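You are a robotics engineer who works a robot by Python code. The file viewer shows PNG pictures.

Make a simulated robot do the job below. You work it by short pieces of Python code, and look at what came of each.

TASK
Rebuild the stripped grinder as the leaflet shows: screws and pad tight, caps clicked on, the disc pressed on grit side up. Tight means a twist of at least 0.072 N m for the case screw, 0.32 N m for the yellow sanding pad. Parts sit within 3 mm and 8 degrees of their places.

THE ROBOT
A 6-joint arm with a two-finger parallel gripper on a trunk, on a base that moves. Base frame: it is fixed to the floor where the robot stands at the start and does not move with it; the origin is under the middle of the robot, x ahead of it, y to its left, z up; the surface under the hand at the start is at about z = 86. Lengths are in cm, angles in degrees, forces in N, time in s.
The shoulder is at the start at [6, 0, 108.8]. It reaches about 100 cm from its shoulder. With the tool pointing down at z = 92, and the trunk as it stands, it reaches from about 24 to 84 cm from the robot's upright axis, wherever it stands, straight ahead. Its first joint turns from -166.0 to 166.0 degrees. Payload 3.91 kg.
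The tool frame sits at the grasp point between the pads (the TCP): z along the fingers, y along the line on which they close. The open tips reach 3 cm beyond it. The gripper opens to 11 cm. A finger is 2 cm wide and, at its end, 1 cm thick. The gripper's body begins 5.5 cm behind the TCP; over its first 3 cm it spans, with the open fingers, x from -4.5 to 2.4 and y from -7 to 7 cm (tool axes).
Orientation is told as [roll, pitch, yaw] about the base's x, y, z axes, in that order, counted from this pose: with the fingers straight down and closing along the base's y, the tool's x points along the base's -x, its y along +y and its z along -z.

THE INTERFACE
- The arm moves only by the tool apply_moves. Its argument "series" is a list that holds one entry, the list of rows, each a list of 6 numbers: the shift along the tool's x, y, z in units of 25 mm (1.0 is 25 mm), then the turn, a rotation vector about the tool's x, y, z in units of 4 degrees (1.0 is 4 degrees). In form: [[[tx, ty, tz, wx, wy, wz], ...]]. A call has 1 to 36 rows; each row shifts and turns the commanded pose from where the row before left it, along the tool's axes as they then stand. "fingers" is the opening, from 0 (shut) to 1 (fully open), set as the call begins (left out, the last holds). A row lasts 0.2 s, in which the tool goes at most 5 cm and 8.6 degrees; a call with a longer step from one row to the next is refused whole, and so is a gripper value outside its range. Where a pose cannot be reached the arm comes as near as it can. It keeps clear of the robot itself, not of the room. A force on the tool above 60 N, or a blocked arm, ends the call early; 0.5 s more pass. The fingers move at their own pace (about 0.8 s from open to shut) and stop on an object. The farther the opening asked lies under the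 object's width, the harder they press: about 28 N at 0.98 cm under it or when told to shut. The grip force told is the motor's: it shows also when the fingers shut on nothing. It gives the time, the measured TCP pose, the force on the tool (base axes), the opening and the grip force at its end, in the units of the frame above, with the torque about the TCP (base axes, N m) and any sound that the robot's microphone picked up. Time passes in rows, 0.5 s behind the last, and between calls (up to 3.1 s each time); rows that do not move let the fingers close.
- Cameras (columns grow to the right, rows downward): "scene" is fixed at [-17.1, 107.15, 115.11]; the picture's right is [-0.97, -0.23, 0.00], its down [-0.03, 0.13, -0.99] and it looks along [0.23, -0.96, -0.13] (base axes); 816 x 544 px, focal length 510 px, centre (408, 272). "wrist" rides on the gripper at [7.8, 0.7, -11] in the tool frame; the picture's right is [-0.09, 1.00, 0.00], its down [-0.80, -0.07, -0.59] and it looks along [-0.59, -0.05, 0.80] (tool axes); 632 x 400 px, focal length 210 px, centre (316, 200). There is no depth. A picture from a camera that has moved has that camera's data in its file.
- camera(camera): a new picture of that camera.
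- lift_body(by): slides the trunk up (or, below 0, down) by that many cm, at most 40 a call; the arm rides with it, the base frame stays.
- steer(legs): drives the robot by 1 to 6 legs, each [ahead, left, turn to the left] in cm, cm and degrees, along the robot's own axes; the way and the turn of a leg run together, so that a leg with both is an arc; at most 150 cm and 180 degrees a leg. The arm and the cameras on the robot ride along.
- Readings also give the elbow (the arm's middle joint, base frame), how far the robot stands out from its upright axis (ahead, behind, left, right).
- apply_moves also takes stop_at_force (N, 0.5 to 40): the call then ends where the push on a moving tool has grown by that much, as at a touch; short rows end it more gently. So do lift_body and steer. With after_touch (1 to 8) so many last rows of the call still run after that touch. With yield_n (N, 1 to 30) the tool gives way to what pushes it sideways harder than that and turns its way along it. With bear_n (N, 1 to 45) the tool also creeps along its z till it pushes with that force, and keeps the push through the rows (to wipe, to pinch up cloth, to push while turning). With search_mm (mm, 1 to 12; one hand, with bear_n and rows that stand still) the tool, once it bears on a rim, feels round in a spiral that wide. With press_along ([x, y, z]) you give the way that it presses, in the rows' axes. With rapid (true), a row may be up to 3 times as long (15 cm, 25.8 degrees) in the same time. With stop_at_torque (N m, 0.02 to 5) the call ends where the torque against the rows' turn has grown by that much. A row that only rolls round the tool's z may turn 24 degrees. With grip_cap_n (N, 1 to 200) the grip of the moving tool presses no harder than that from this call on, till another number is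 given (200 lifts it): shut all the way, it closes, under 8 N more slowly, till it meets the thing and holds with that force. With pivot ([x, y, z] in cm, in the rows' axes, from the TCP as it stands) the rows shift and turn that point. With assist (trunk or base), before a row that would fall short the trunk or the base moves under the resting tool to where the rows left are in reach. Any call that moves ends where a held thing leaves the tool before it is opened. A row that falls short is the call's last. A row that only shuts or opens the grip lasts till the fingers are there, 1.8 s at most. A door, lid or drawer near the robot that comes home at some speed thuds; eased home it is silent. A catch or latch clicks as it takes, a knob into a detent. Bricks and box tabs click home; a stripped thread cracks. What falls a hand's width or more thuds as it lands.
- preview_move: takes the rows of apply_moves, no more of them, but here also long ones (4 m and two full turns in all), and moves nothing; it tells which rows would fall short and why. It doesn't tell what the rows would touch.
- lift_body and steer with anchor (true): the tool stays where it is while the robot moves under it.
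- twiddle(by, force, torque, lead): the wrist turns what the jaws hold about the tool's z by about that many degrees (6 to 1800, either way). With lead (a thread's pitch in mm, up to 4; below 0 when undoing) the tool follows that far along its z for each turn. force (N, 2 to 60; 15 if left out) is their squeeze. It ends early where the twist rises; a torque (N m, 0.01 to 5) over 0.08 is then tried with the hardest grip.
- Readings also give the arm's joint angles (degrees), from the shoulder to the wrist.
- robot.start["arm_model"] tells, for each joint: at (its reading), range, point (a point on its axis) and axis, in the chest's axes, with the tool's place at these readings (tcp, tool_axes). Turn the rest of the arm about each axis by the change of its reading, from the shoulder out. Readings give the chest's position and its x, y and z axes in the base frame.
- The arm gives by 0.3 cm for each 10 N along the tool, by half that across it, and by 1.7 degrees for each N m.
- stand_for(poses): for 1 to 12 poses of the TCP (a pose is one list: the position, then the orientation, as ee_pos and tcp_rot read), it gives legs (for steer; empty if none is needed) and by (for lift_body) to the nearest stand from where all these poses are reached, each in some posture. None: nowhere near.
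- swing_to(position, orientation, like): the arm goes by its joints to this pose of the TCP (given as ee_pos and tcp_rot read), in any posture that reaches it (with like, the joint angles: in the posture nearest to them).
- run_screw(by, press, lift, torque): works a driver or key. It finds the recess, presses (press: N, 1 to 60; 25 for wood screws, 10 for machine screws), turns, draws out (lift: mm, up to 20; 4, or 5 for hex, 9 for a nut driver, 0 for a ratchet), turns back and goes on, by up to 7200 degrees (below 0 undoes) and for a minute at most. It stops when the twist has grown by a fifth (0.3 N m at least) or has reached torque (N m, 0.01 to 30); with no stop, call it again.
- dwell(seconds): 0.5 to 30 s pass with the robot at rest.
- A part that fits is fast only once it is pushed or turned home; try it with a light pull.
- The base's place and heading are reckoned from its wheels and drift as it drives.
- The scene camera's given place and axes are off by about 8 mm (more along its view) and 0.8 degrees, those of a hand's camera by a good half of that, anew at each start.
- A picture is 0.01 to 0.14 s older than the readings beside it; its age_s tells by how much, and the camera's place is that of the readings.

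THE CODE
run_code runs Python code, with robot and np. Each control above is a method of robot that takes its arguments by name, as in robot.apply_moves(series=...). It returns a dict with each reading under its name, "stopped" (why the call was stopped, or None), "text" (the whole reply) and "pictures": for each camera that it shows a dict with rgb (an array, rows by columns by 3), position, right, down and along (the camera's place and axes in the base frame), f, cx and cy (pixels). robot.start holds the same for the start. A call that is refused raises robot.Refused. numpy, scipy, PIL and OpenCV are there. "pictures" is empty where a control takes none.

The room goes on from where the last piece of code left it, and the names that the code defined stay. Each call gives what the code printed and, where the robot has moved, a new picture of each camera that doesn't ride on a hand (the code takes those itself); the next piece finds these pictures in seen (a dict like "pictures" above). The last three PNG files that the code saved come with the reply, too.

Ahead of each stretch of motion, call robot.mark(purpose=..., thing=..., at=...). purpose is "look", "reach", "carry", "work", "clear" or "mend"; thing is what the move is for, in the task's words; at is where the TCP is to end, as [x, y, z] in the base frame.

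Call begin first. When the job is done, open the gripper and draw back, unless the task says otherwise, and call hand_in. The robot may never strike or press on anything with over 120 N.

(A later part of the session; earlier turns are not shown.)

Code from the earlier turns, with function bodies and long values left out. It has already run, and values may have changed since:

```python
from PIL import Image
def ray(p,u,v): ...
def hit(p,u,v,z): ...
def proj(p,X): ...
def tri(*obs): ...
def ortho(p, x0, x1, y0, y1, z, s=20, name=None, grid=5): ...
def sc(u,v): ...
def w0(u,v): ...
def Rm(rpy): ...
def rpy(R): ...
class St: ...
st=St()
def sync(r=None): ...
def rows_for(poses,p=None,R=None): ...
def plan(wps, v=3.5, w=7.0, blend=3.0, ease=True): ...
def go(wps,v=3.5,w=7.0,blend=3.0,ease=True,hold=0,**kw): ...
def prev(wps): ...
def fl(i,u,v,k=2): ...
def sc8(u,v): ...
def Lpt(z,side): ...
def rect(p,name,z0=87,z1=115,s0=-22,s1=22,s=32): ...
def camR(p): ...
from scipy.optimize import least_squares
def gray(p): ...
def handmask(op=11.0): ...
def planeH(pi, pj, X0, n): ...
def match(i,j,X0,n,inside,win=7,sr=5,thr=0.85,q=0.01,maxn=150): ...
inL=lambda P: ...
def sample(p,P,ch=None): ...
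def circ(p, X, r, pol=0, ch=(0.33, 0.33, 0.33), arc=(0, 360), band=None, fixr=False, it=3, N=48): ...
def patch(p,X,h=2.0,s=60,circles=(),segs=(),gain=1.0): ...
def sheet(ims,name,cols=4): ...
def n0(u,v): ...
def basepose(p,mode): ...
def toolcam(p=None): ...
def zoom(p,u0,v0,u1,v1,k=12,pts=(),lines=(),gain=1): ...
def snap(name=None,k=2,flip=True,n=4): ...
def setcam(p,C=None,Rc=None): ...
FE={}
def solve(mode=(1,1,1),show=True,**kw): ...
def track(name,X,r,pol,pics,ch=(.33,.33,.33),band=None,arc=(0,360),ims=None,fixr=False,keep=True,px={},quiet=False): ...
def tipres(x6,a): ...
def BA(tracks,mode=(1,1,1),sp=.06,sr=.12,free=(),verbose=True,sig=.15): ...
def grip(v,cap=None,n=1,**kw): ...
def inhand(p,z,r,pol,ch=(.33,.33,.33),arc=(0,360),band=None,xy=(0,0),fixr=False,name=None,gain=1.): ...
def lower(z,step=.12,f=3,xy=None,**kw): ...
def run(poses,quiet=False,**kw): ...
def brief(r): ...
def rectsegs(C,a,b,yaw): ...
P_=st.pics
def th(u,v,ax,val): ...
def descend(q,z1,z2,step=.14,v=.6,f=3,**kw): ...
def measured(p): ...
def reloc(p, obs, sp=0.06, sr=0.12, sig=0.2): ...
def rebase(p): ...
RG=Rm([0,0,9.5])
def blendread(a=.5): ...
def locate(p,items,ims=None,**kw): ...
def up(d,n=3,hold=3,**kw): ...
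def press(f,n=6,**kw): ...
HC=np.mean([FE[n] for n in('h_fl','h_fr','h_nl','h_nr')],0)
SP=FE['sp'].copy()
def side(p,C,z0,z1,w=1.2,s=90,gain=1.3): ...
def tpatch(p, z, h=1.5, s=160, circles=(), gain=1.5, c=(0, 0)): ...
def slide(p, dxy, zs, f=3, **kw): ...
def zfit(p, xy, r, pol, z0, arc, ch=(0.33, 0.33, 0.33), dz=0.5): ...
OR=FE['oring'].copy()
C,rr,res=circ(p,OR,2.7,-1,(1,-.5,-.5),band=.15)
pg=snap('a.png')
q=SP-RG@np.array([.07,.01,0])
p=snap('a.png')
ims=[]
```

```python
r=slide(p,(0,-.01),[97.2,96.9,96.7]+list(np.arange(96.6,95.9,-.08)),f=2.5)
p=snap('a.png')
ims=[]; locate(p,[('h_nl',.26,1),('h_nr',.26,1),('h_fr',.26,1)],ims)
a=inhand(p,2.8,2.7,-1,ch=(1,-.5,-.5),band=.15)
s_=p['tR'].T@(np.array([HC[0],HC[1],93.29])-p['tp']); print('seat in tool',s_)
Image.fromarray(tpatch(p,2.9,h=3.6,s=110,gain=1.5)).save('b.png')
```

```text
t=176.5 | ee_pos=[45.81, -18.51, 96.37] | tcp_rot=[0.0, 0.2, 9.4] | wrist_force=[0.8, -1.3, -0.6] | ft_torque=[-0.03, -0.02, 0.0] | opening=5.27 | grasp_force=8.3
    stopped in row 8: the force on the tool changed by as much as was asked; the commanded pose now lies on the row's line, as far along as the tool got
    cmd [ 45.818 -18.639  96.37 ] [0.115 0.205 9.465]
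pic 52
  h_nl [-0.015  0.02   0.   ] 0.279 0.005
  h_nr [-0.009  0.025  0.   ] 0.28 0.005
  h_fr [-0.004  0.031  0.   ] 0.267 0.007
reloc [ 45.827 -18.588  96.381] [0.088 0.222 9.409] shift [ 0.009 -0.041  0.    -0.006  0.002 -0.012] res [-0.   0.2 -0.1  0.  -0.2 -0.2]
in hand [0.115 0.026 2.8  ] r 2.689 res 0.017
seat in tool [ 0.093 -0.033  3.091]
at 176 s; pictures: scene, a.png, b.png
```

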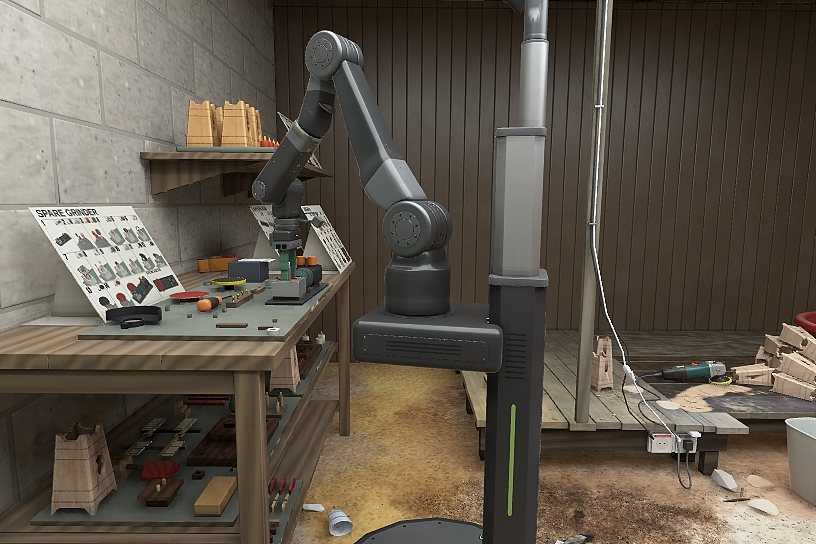

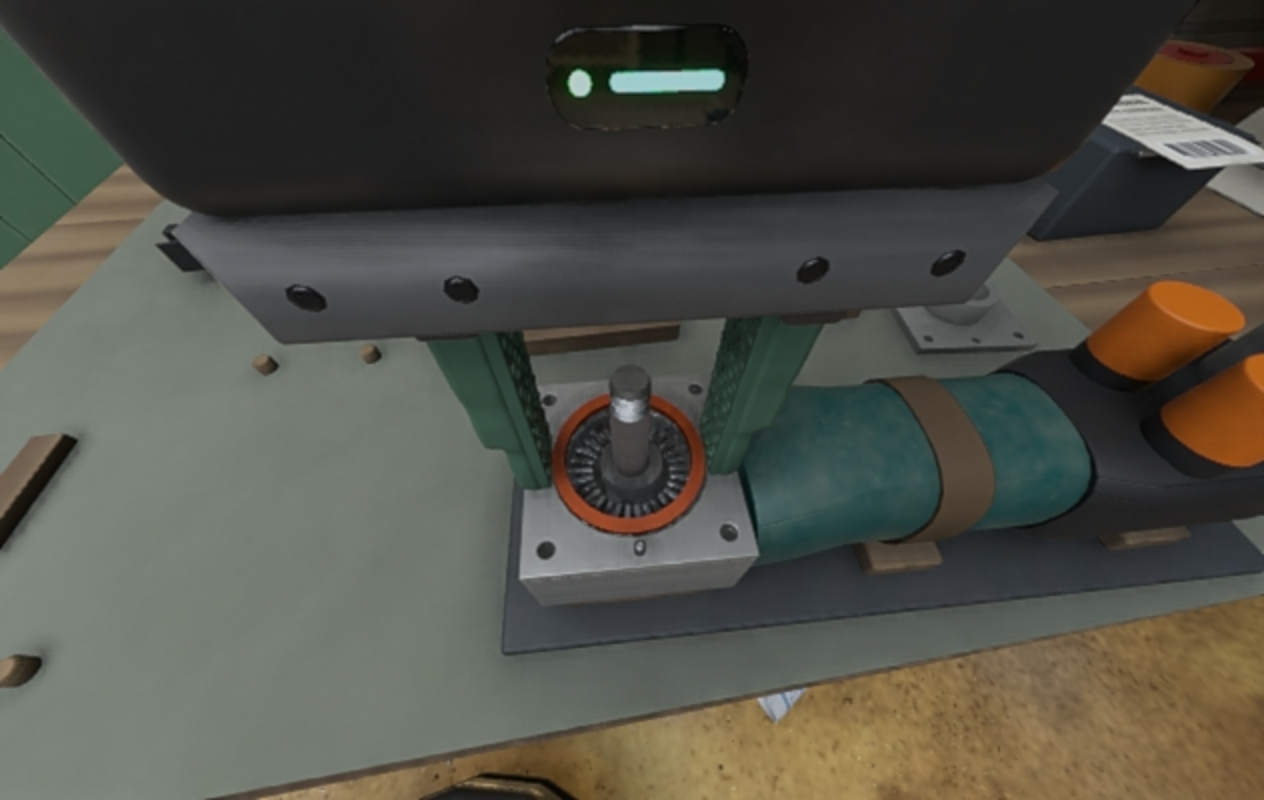

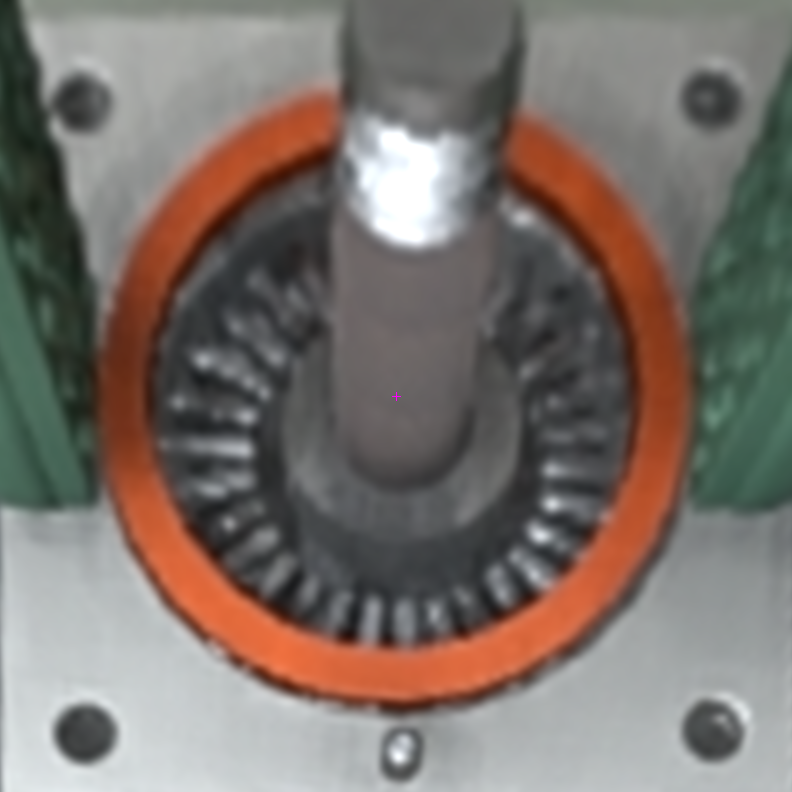

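```python
r=slide(p,(0.0,-.06),[96.48,96.48,96.42,96.35,96.28,96.21,96.14,96.07,96.0],f=2.5)
p=snap()
ims=[]; locate(p,[('h_nl',.26,1),('h_nr',.26,1),('h_fr',.26,1)],ims)
a=inhand(p,2.8,2.7,-1,ch=(1,-.5,-.5),band=.15)
s_=p['tR'].T@(np.array([HC[0],HC[1],93.29])-p['tp']); print('seat in tool',s_)
Image.fromarray(tpatch(p,2.9,h=3.6,s=110,gain=1.5)).save('b.png')
```

```text
t=178.4 | ee_pos=[45.83, -18.65, 96.54] | tcp_rot=[0.0, 0.2, 9.4] | wrist_force=[-0.2, -0.7, -0.5] | ft_torque=[-0.02, -0.02, 0.03] | opening=5.27 | grasp_force=8.3
    stopped in row 7: the force on the tool changed by as much as was asked; the commanded pose now lies on the row's line, as far along as the tool got
    cmd [ 45.837 -18.647  96.48 ] [0.088 0.222 9.409]
pic 53
  h_nl [ 0.04  -0.084  0.   ] 0.281 0.005
  h_nr [ 0.055 -0.119  0.   ] 0.284 0.005
  h_fr [ 0.09  -0.122  0.   ] 0.264 0.006
reloc [ 45.753 -18.63   96.438] [0.067 0.236 9.399] shift [-0.019  0.118 -0.052  0.029  0.012 -0.003] res [-0.2  0.2  0.4 -0.1  0.6 -0.4]
in hand [0.117 0.028 2.801] r 2.683 res 0.012
seat in tool [ 0.012 -0.003  3.148]
at 178 s; pictures: scene, b.png
```

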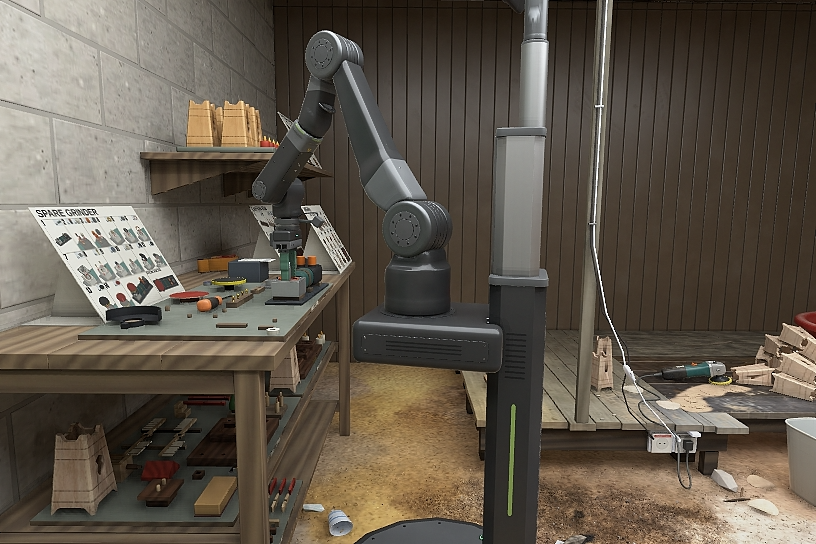

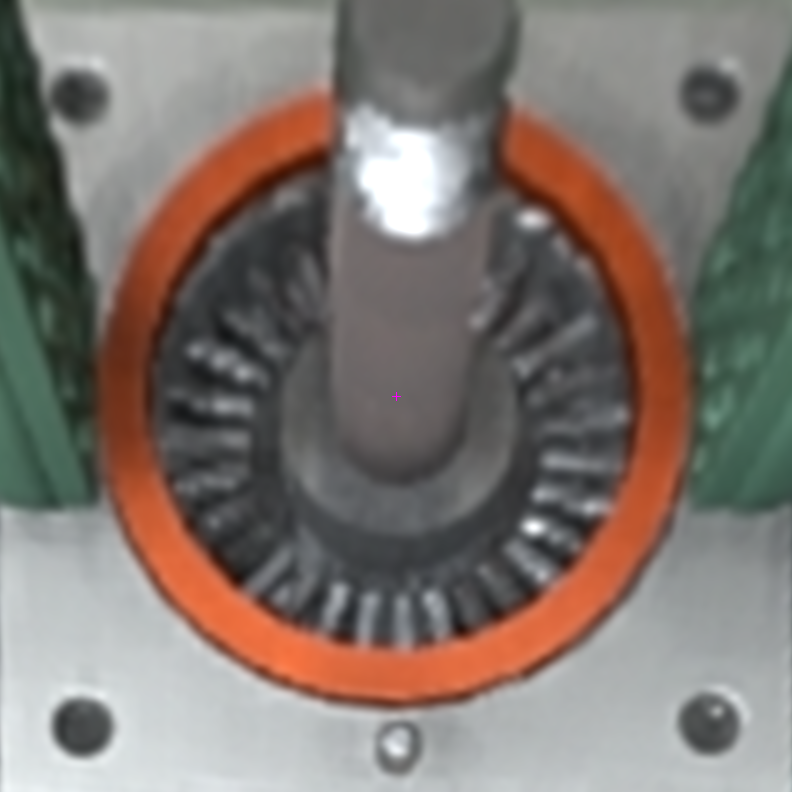

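```python
def edgepts(p,z,c,r,pol,arcs,ch,band=.15,n=14):
    tc=toolcam(p); tc['f32']=p['f32']; out=[]
    for a0,a1 in arcs:
        for t in np.radians(np.linspace(a0,a1,n)):
            U=np.array([np.cos(t),np.sin(t),0]); rs=r+np.linspace(-band,band,61); P=np.array([c[0],c[1],z])+rs[:,None]*U
            g=np.gradient(sample(tc,P,ch))*pol; j=g.argmax()
            if 0<j<60: out.append(P[j,:2])
    return np.array(out)
def fitc(E,r=None):
    s=least_squares(lambda a:np.linalg.norm(E-a[:2],axis=1)-(r or a[2]),[0,0,2.5],loss='soft_l1',f_scale=.02); return s.x
for j in(49,50,51,52,53):
    pp=P_[j]
    Eo=edgepts(pp,2.8,(.06,.01),2.7,-1,[(110,160),(200,250)],(1,-.5,-.5)); Ei=edgepts(pp,2.8,(.06,.01),2.24,1,[(-70,70)],(1,-.5,-.5)); En=edgepts(pp,2.8,(.06,.01),2.7,-1,[(-60,60)],(1,0,0))
    print(j,'far outer',fitc(Eo,2.7)[:2],'near inner',fitc(Ei,2.24)[:2],'near outer top',fitc(En,2.7)[:2],'all outer',fitc(np.r_[Eo,En]))
for j in(5,6,19,34,35): print(j,circ(P_[j],np.array([HC[0],HC[1],93.29]),2.75,1,band=.12))
```

```text
49 far outer [ 0.067 -0.04 ] near inner [ 0.015 -0.037] near outer top [ 0.02  -0.045] all outer [ 0.042 -0.041  2.682]
50 far outer [0.092 0.003] near inner [0.013 0.012] near outer top [0.018 0.01 ] all outer [0.053 0.004 2.669]
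51 far outer [0.113 0.003] near inner [0.011 0.014] near outer top [0.027 0.035] all outer [0.065 0.008 2.663]
52 far outer [-0.011  0.024] near inner [0.065 0.026] near outer top [0.078 0.027] all outer [0.036 0.026 2.723]
53 far outer [-0.018  0.02 ] near inner [0.068 0.034] near outer top [0.069 0.025] all outer [0.028 0.021 2.723]
5 (array([ 45.714, -18.675,  93.29 ]), np.float64(2.7718959447843865), 0.007581003803074781)
6 (array([ 45.74 , -18.614,  93.29 ]), np.float64(2.7675073639934955), 0.005944645884627965)
19 (array([ 45.712, -18.646,  93.29 ]), np.float64(2.7571554206681097), 0.01222556137246257)
34 (array([ 45.706, -18.577,  93.29 ]), np.float64(2.763692434068766), 0.006984896405755597)
35 (array([ 45.703, -18.589,  93.29 ]), np.float64(2.7632046306017957), 0.005276114783035174)
at 178 s; pictures: none, as the robot has not moved
```

```python
r=slide(p,(-.02,-.015),[96.38,96.32,96.28,96.28],f=2.5)
robot.mark(purpose='clear',thing='orange seal ring',at=[st.p[0],st.p[1],103])
grip(0.535)
p=snap('a.png')
locate(p,[('h_nl',.26,1),('h_nr',.26,1),('h_fr',.26,1)])
X=np.array([HC[0],HC[1],93.25]); print(circ(p,X,2.7,-1,(1,-.5,-.5),band=.15))
sheet([patch(p,X,h=3.6,s=110,gain=1.5,circles=[(X,2.7)])],'b.png')
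```

```text
t=179.7 | ee_pos=[45.85, -18.61, 96.54] | tcp_rot=[0.0, 0.2, 9.4] | wrist_force=[-0.2, -0.5, 0.4] | ft_torque=[0.0, -0.01, 0.0] | opening=5.27 | grasp_force=8.1
    stopped in row 4: the force on the tool changed by as much as was asked; the commanded pose now lies on the row's line, as far along as the tool got
    cmd [ 45.753 -18.63   96.438] [0.067 0.236 9.399]
t=180.4 | ee_pos=[45.8, -18.48, 96.46] | tcp_rot=[0.1, 0.3, 9.4] | wrist_force=[-0.5, 2.8, 0.4] | ft_torque=[0.11, 0.02, 0.04] | opening=5.86 | grasp_force=0.0
    mean force: [-0.65, 0.19, 0.55]
pic 54
  h_nl [-0.026  0.005  0.   ] 0.283 0.005
  h_nr [-0.021 -0.021  0.   ] 0.28 0.005
  h_fr [ 0.005 -0.014  0.   ] 0.267 0.011
reloc [ 45.805 -18.522  96.413] [0.117 0.332 9.423] shift [ 0.022 -0.016 -0.024  0.001  0.    -0.001] res [-0.4  0.2  0.2  0.1  0.  -0.3]
(array([ 45.783, -18.576,  93.25 ]), np.float64(2.696311316036087), 0.005171592450320532)
at 180 s; pictures: scene, a.png, b.png
```

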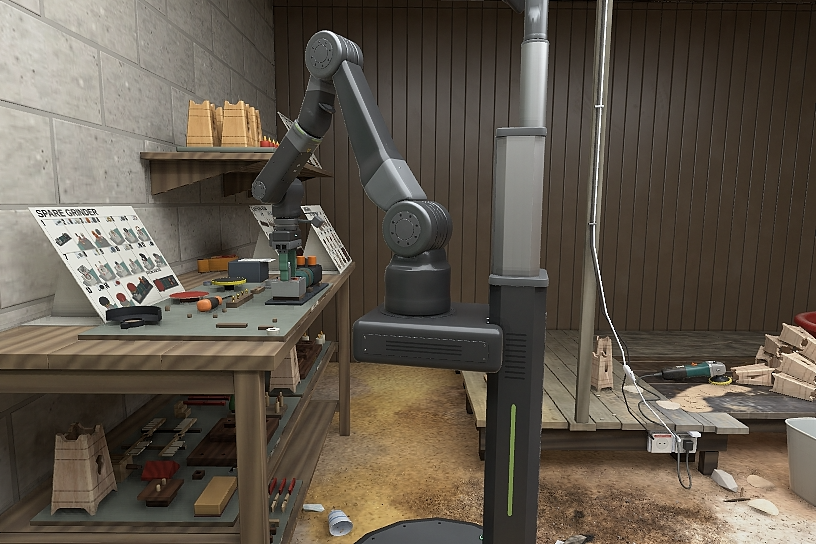

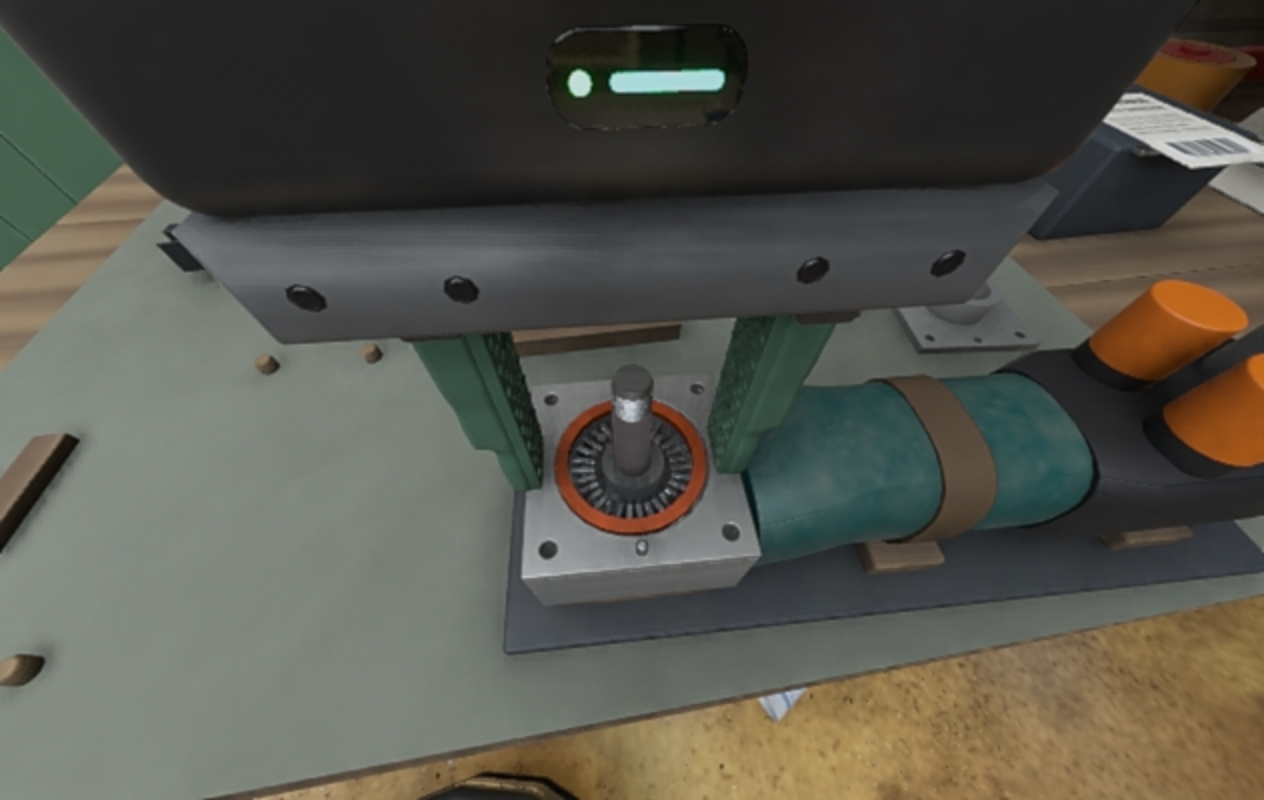

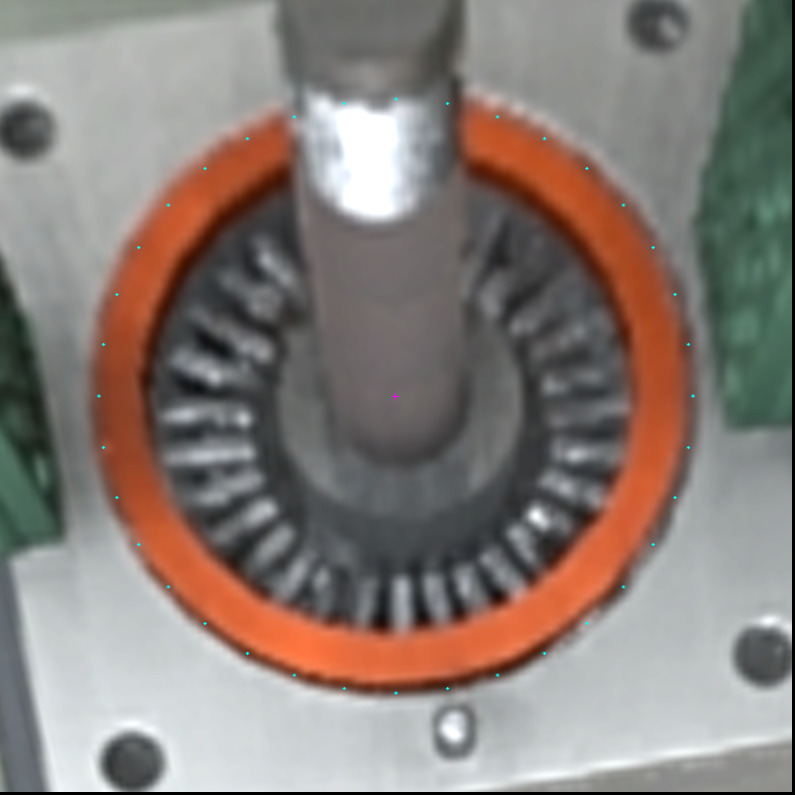

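```python
rebase(p)
CV=(FE['c_nr']+FE['c_fl'])/2; d=FE['c_nl']-FE['c_nr']; d2=FE['c_fl']-FE['c_nl']; cyaw=(np.degrees(np.arctan2(-d[0],d[1]))+np.degrees(np.arctan2(d2[1],d2[0])))/2
d=(FE['h_nl']+FE['h_fl']-FE['h_nr']-FE['h_fr']); d2=(FE['h_fl']+FE['h_fr']-FE['h_nl']-FE['h_nr']); hyaw=(np.degrees(np.arctan2(-d[0],d[1]))+np.degrees(np.arctan2(d2[1],d2[0])))/2
print(CV,cyaw,hyaw,np.linalg.norm(d)/2,np.linalg.norm(d2)/2)
robot.mark(purpose='reach',thing='gear case cover',at=[CV[0],CV[1],96.5])
go([([st.p[0],st.p[1],102.5],None),([49,-25,102.5],[0,0,8.5])],v=2.5,blend=2)
p=snap('a.png'); i=len(P_)-1
locate(p,[('h_nl',.26,1),('h_nr',.26,1),('h_fr',.26,1),('h_fl',.26,1)])
X=np.array([HC[0],HC[1],93.25]); print(circ(p,X,2.7,-1,(1,-.5,-.5),band=.15),circ(p,X,1.11,-1,band=.15,arc=(180,360)))
sheet([patch(p,X,h=3.6,s=110,gain=1.3,circles=[(X,2.7),(X,1.11)])],'b.png')
```

```text
[ 61.806 -38.913  87.692] 6.90296905939193 9.607232884069592 5.7930172674592715 5.795568345777751
t=182.4 | ee_pos=[49.01, -25.13, 102.39] | tcp_rot=[0.1, -0.2, 8.5] | wrist_force=[-0.2, -0.5, 0.7] | ft_torque=[-0.05, 0.01, -0.04] | opening=5.86 | grasp_force=0.1
    cmd [ 49.  -25.  102.5] [0.  0.  8.5]
pic 55
  h_nl [-0.015  0.07   0.   ] 0.275 0.007
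  h_nr [-0.003  0.053  0.   ] 0.286 0.005
  h_fr [0.02  0.058 0.   ] 0.272 0.006
  h_fl [-0.001  0.078  0.   ] 0.252 0.01
reloc [ 49.    -25.174 102.417] [ 0.014 -0.217  8.462] shift [ 0.    -0.017 -0.027 -0.023 -0.002 -0.02 ] res [-0.1  0.2  0.1 -0.1  0.1 -0.4 -0.3  0.1]
(array([ 45.769, -18.566,  93.25 ]), np.float64(2.68876807694383), 0.009388325564326118) (array([ 45.667, -18.738,  93.25 ]), np.float64(1.0462139234905603), 0.005987640480046949)
at 182 s; pictures: scene, a.png, b.png
```

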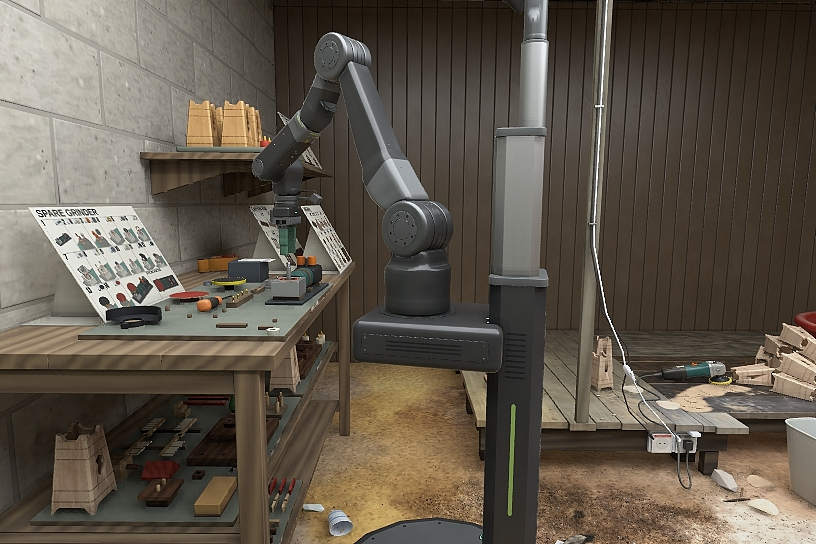

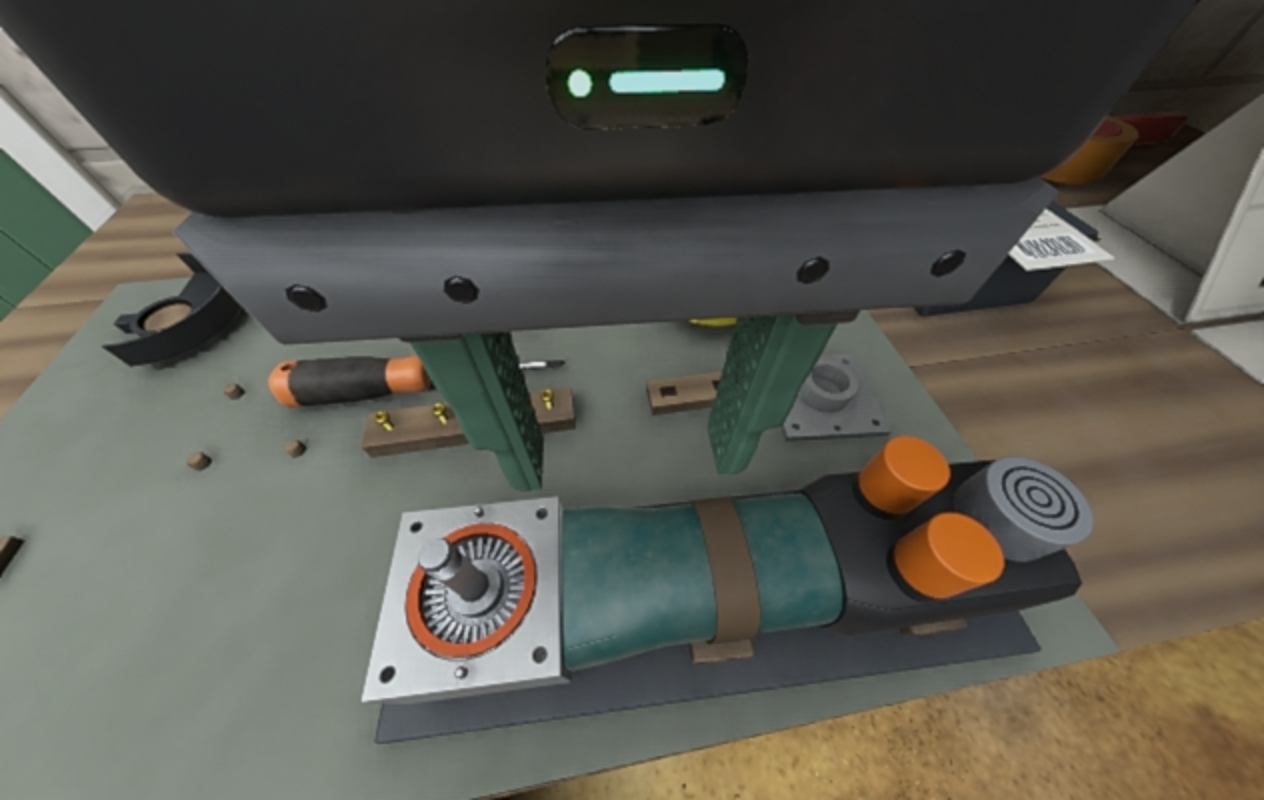

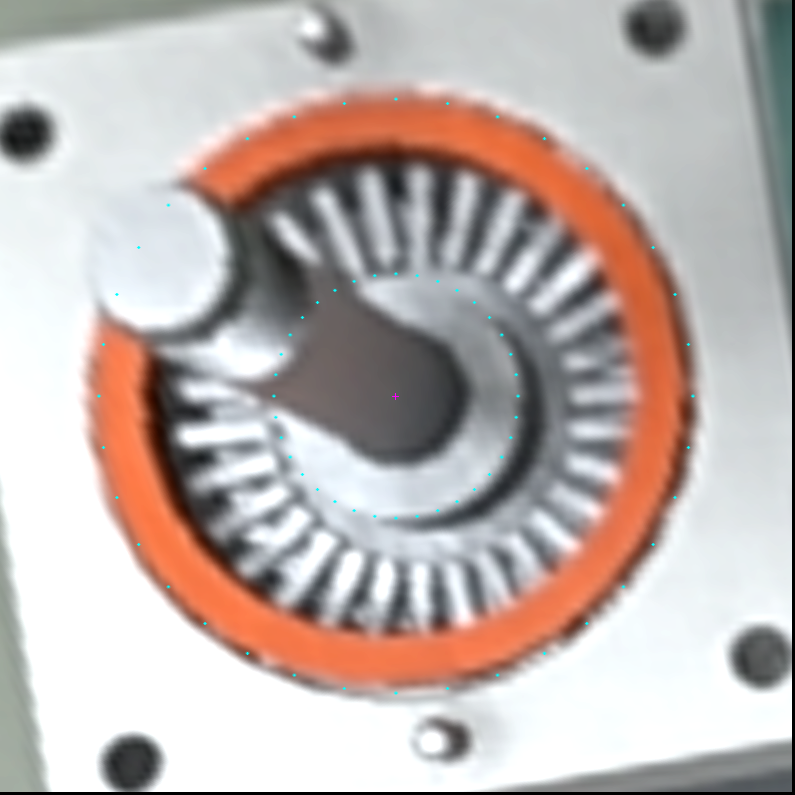

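```python
rebase(p); RC=Rm([0,0,6.9])
go([([57,-33,102],RC),([CV[0],CV[1],98.5],RC),([CV[0],CV[1],96],RC)],v=3,blend=2,fingers=0.44)
p=snap('a.png'); i=len(P_)-1
X,e=tri(fl(9,351,554),fl(15,442,489),fl(5,714,439),fl(10,640,362)); print(X,e)
ims=[]
for n in('c_nl','c_nr'): track(n,FE[n],.27,1,[i],band=.2,ims=ims)
for n in('c_nl','c_nr','c_fl'): track(n,FE[n],.27,1,[28,29,30],band=.15,quiet=True)
B0=np.array([CV[0],CV[1],X[2]])
track('boss',B0,1.25,1,[5,8,9,15,29,i],band=.2,ims=ims)
solve((.5,1,1),show=False); print(FE['boss'],(FE['c_nr']+FE['c_fl'])/2,p['tp'],rpy(p['tR']))
B0=FE['boss']
ims2=[patch(P_[j],B0,h=5,s=45,circles=[(B0,1.25),(B0,1.7)],gain=1.4) for j in(9,29,i)]
sheet(ims,'b.png',8); sheet(ims2,'c.png')
```

```text
t=184.8 | ee_pos=[61.81, -38.92, 95.96] | tcp_rot=[-0.1, 0.0, 7.0] | wrist_force=[-0.1, -0.3, 0.8] | ft_torque=[0.05, 0.02, 0.01] | opening=4.88 | grasp_force=0.1
    cmd [ 61.806 -38.913  96.   ] [0.  0.  6.9]
pic 56
[ 61.846 -38.895  89.29 ] [array([-0.8,  1.6]), array([ 1.9, -0.9]), array([-0. , -0.4]), array([-0.9, -0.2])]
c_nl 56 [ 58.541 -36.359  87.696] 0.265 0.005
c_nr 56 [ 59.226 -42.099  87.675] 0.278 0.006
boss 5 [ 61.828 -38.937  89.29 ] 1.331 0.011
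boss 8 [ 61.815 -38.918  89.29 ] 1.337 0.007
boss 9 [ 61.812 -38.917  89.29 ] 1.342 0.006
boss 15 [ 61.816 -38.913  89.29 ] 1.333 0.006
boss 29 [ 61.899 -38.94   89.29 ] 1.344 0.005
boss 56 [ 61.749 -38.891  89.29 ] 1.333 0.005
mode (0.5, 1, 1) cost 94.3 med px 0.04 tips [-0.027  0.088 -0.021] [-0.1 -0.2  0.1 -0.   0.1 -0.1 -0.3 -0.6  0.1 -0.1  0.   0.2  0.1  0.1]
 dt [-0.56  -0.082  0.788] +- [0.029 0.02  0.047] dr [0.255 0.08  0.249] +- [0.051 0.075 0.05 ]
[ 61.798 -38.907  89.315] [ 61.801 -38.904  87.698] [ 61.838 -38.917  96.056] [-0.106  0.098  6.982]
at 185 s; pictures: scene, a.png, b.png, c.png
```

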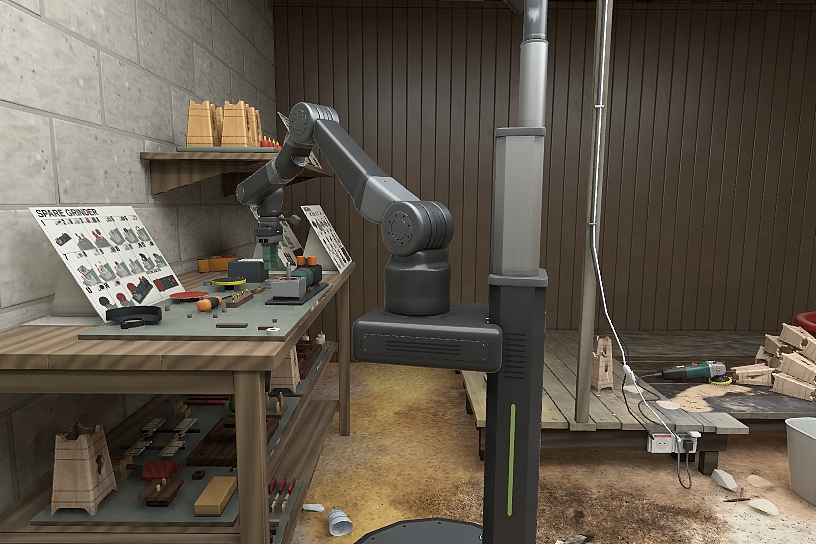

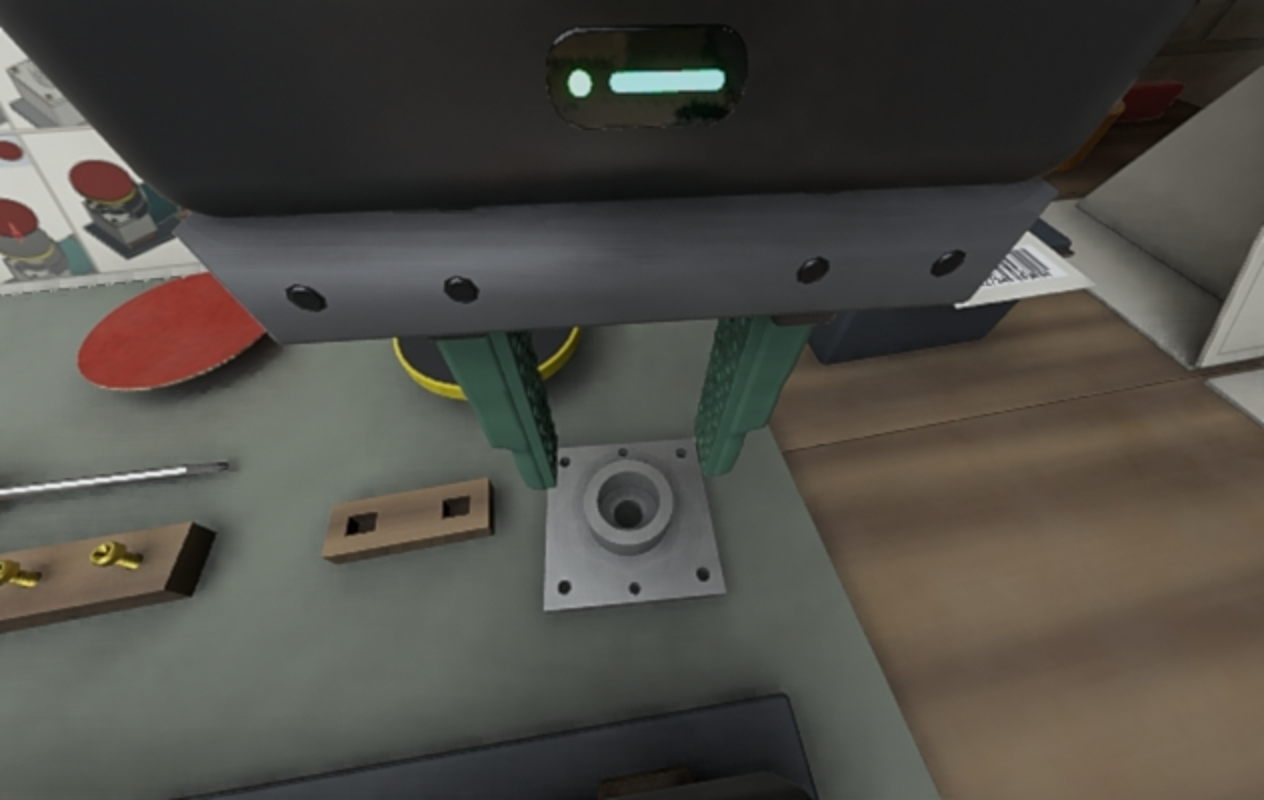

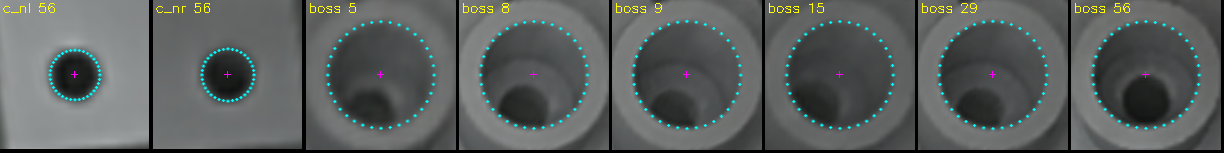

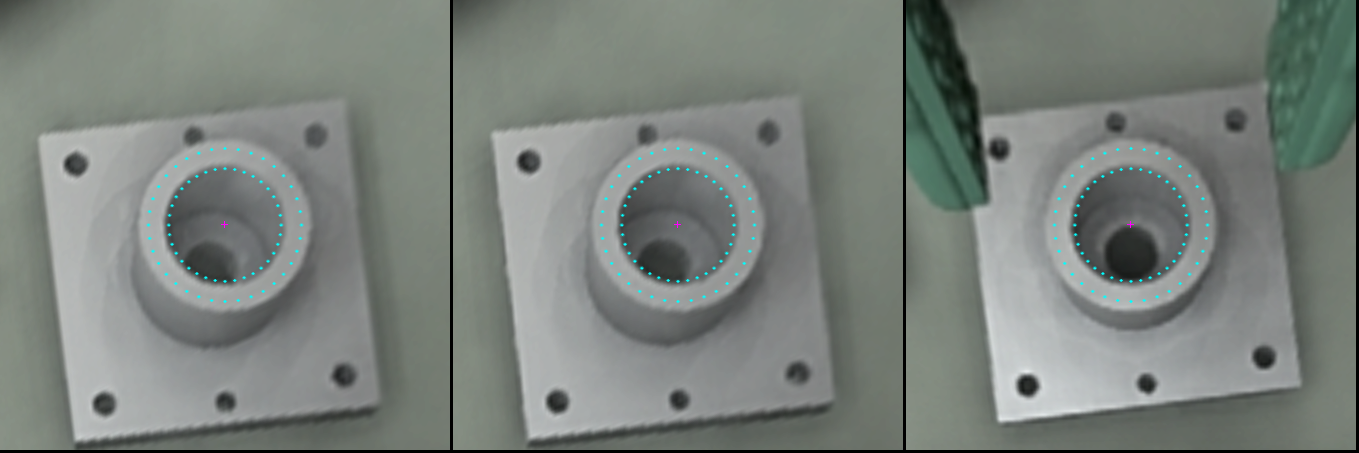

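```python
rebase(p); B0=FE['boss'].copy()
robot.mark(purpose='reach',thing='gear case cover',at=[B0[0],B0[1],91.0])
go([([B0[0],B0[1],93],None),([B0[0],B0[1],91.0],None)],v=1.5,blend=1,quiet=True)
grip(0,cap=200); pg=snap(); blendread(.4)
RH=Rm([0,0,9.6])
robot.mark(purpose='carry',thing='gear case cover',at=[SP[0],SP[1],103])
go([([B0[0],B0[1],97],None),([57,-30,103.5],RH),([SP[0]+1,SP[1]-1,104],RH),([SP[0],SP[1],103],RH)],v=3.2,blend=3)
p=snap('a.png')
zc=pg['tp'][2]-87.7; print(zc)
def cover_in_hand(p,zc):
    H_=[inhand(p,zc,.27,1,band=.2,xy=xy) for xy in((2.9,2.9),(2.9,-2.9))]; dw=inhand(p,zc,.23,1,band=.15,xy=(3.15,0)); b=inhand(p,zc-1.615,1.335,1,band=.15)
    m=(H_[0]+H_[1])/2; d=H_[0]-H_[1]; ang=np.degrees(np.arctan2(-d[0],d[1])); print('span',np.linalg.norm(d),'ang(tool)',ang,'centre',m-2.897*np.array([np.cos(np.radians(ang)),np.sin(np.radians(ang)),0]))
cover_in_hand(p,zc)
Image.fromarray(tpatch(p,zc,h=4.5,s=90,gain=1.5,c=(1,0))).save('b.png')
```

```text
t=187.6 | ee_pos=[61.76, -38.86, 90.93] | tcp_rot=[0.1, 0.2, 6.9] | wrist_force=[0.3, -0.6, 0.1] | ft_torque=[0.0, -0.05, 0.04] | opening=3.74 | grasp_force=28.2
    mean force: [0.29, 0.28, 0.25]
pic 57
t=190.7 | ee_pos=[45.65, -18.67, 103.0] | tcp_rot=[-0.1, 0.0, 9.4] | wrist_force=[0.3, 0.0, -1.5] | ft_torque=[0.01, 0.0, -0.01] | opening=3.74 | grasp_force=27.6
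    cmd [ 45.728 -18.633 103.   ] [0.  0.  9.6]
pic 58
3.282204416812803
in hand [2.848 2.939 3.282] r 0.278 res 0.005
in hand [ 2.86  -2.889  3.282] r 0.287 res 0.005
in hand [3.155 0.015 3.282] r 0.247 res 0.005
in hand [-0.056  0.007  1.667] r 1.351 res 0.006
span 5.827742496578837 ang(tool) 0.1189959805383866 centre [-0.043  0.019  3.282]
at 191 s; pictures: scene, a.png, b.png
```

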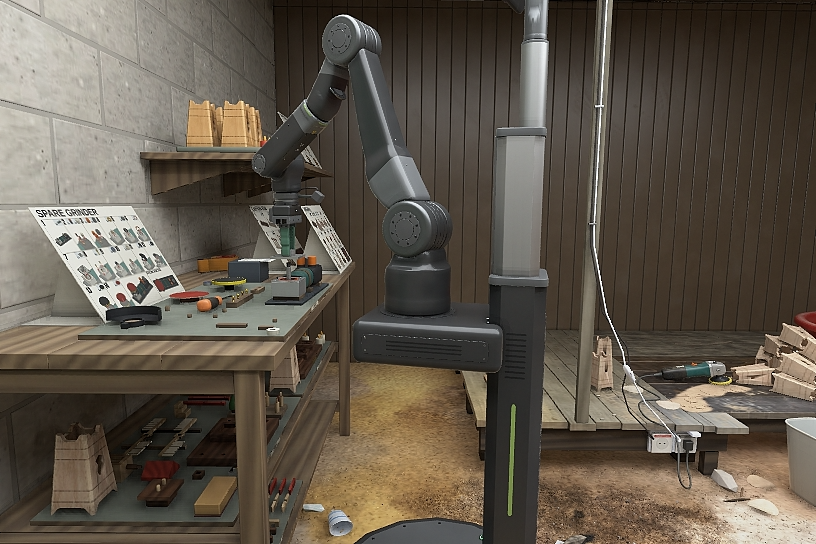

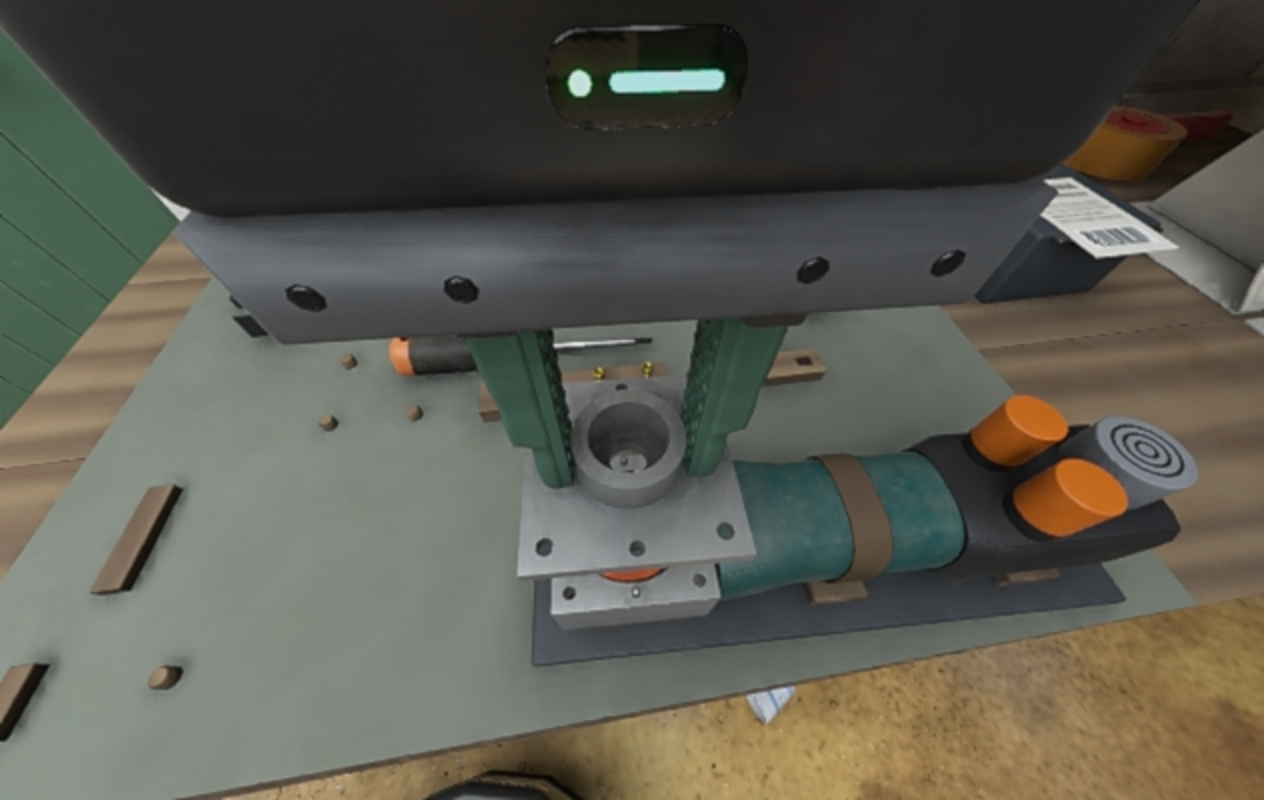

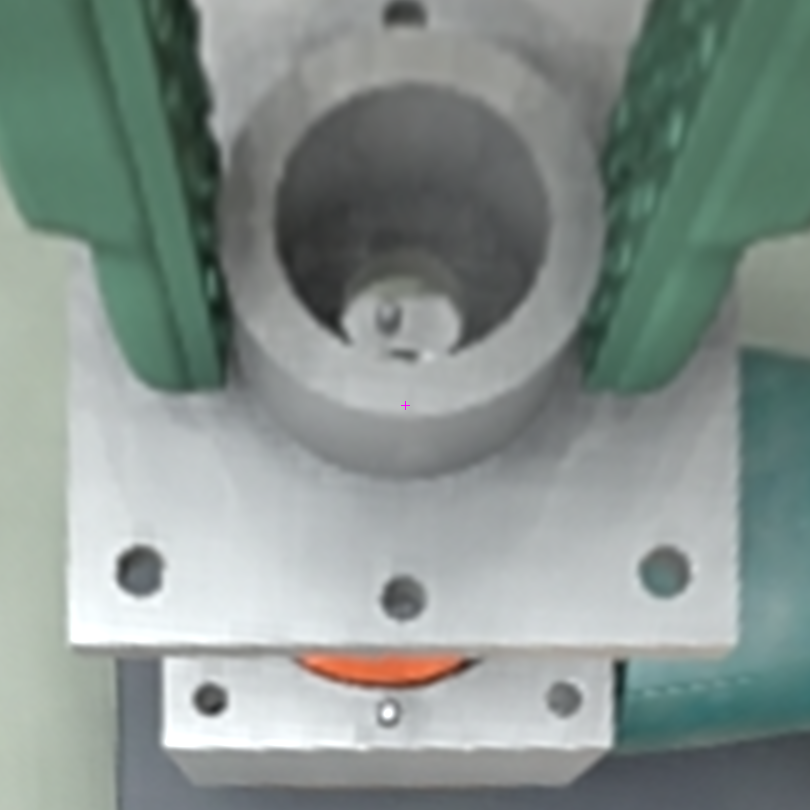

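```python
zc=3.21; cover_in_hand(p,zc)
locate(p,[('h_nl',.26,1),('h_nr',.26,1)]); s_=p['tR'].T@(SP-p['tp']); print('spindle in tool',s_)
robot.mark(purpose='carry',thing='gear case cover',at=[SP[0],SP[1],97.0])
zs=[102.6,102.2,101.9]+list(np.arange(101.7,100.1,-.2))+list(np.arange(99.8,97.9,-.35))+[97.85,97.85]
r=slide(p,(s_[0]+.01,s_[1]-.015),zs,f=4)
p=snap('a.png')
Image.fromarray(tpatch(p,zc,h=4.5,s=90,gain=1.5,c=(1,0))).save('b.png')
```

```text
in hand [2.872 2.926 3.21 ] r 0.276 res 0.006
in hand [ 2.884 -2.87   3.21 ] r 0.285 res 0.005
in hand [3.177 0.018 3.21 ] r 0.246 res 0.005
in hand [-0.012  0.01   1.595] r 1.343 res 0.007
span 5.7963689558758125 ang(tool) 0.1171667090819954 centre [-0.019  0.022  3.21 ]
  h_nl [-0.018 -0.042  0.   ] 0.27 0.006
  h_nr [-0.026 -0.043  0.   ] 0.284 0.006
reloc [ 45.69  -18.636 102.963] [-0.045 -0.035  9.469] shift [ 0.029  0.044  0.007  0.026 -0.018  0.003] res [ 0.2 -0.1  0.2  0.3]
spindle in tool [-0.034  0.     5.099]
t=193.8 | ee_pos=[45.82, -18.56, 100.4] | tcp_rot=[-0.1, 0.0, 9.4] | wrist_force=[0.0, -0.5, -1.8] | ft_torque=[-0.01, 0.0, 0.03] | opening=3.74 | grasp_force=27.5
    stopped in row 13: the force on the tool changed by as much as was asked; the commanded pose now lies on the row's line, as far along as the tool got
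    cmd [ 45.717 -18.646 100.4  ] [-0.045 -0.035  9.469]
pic 59
at 194 s; pictures: scene, a.png, b.png
```

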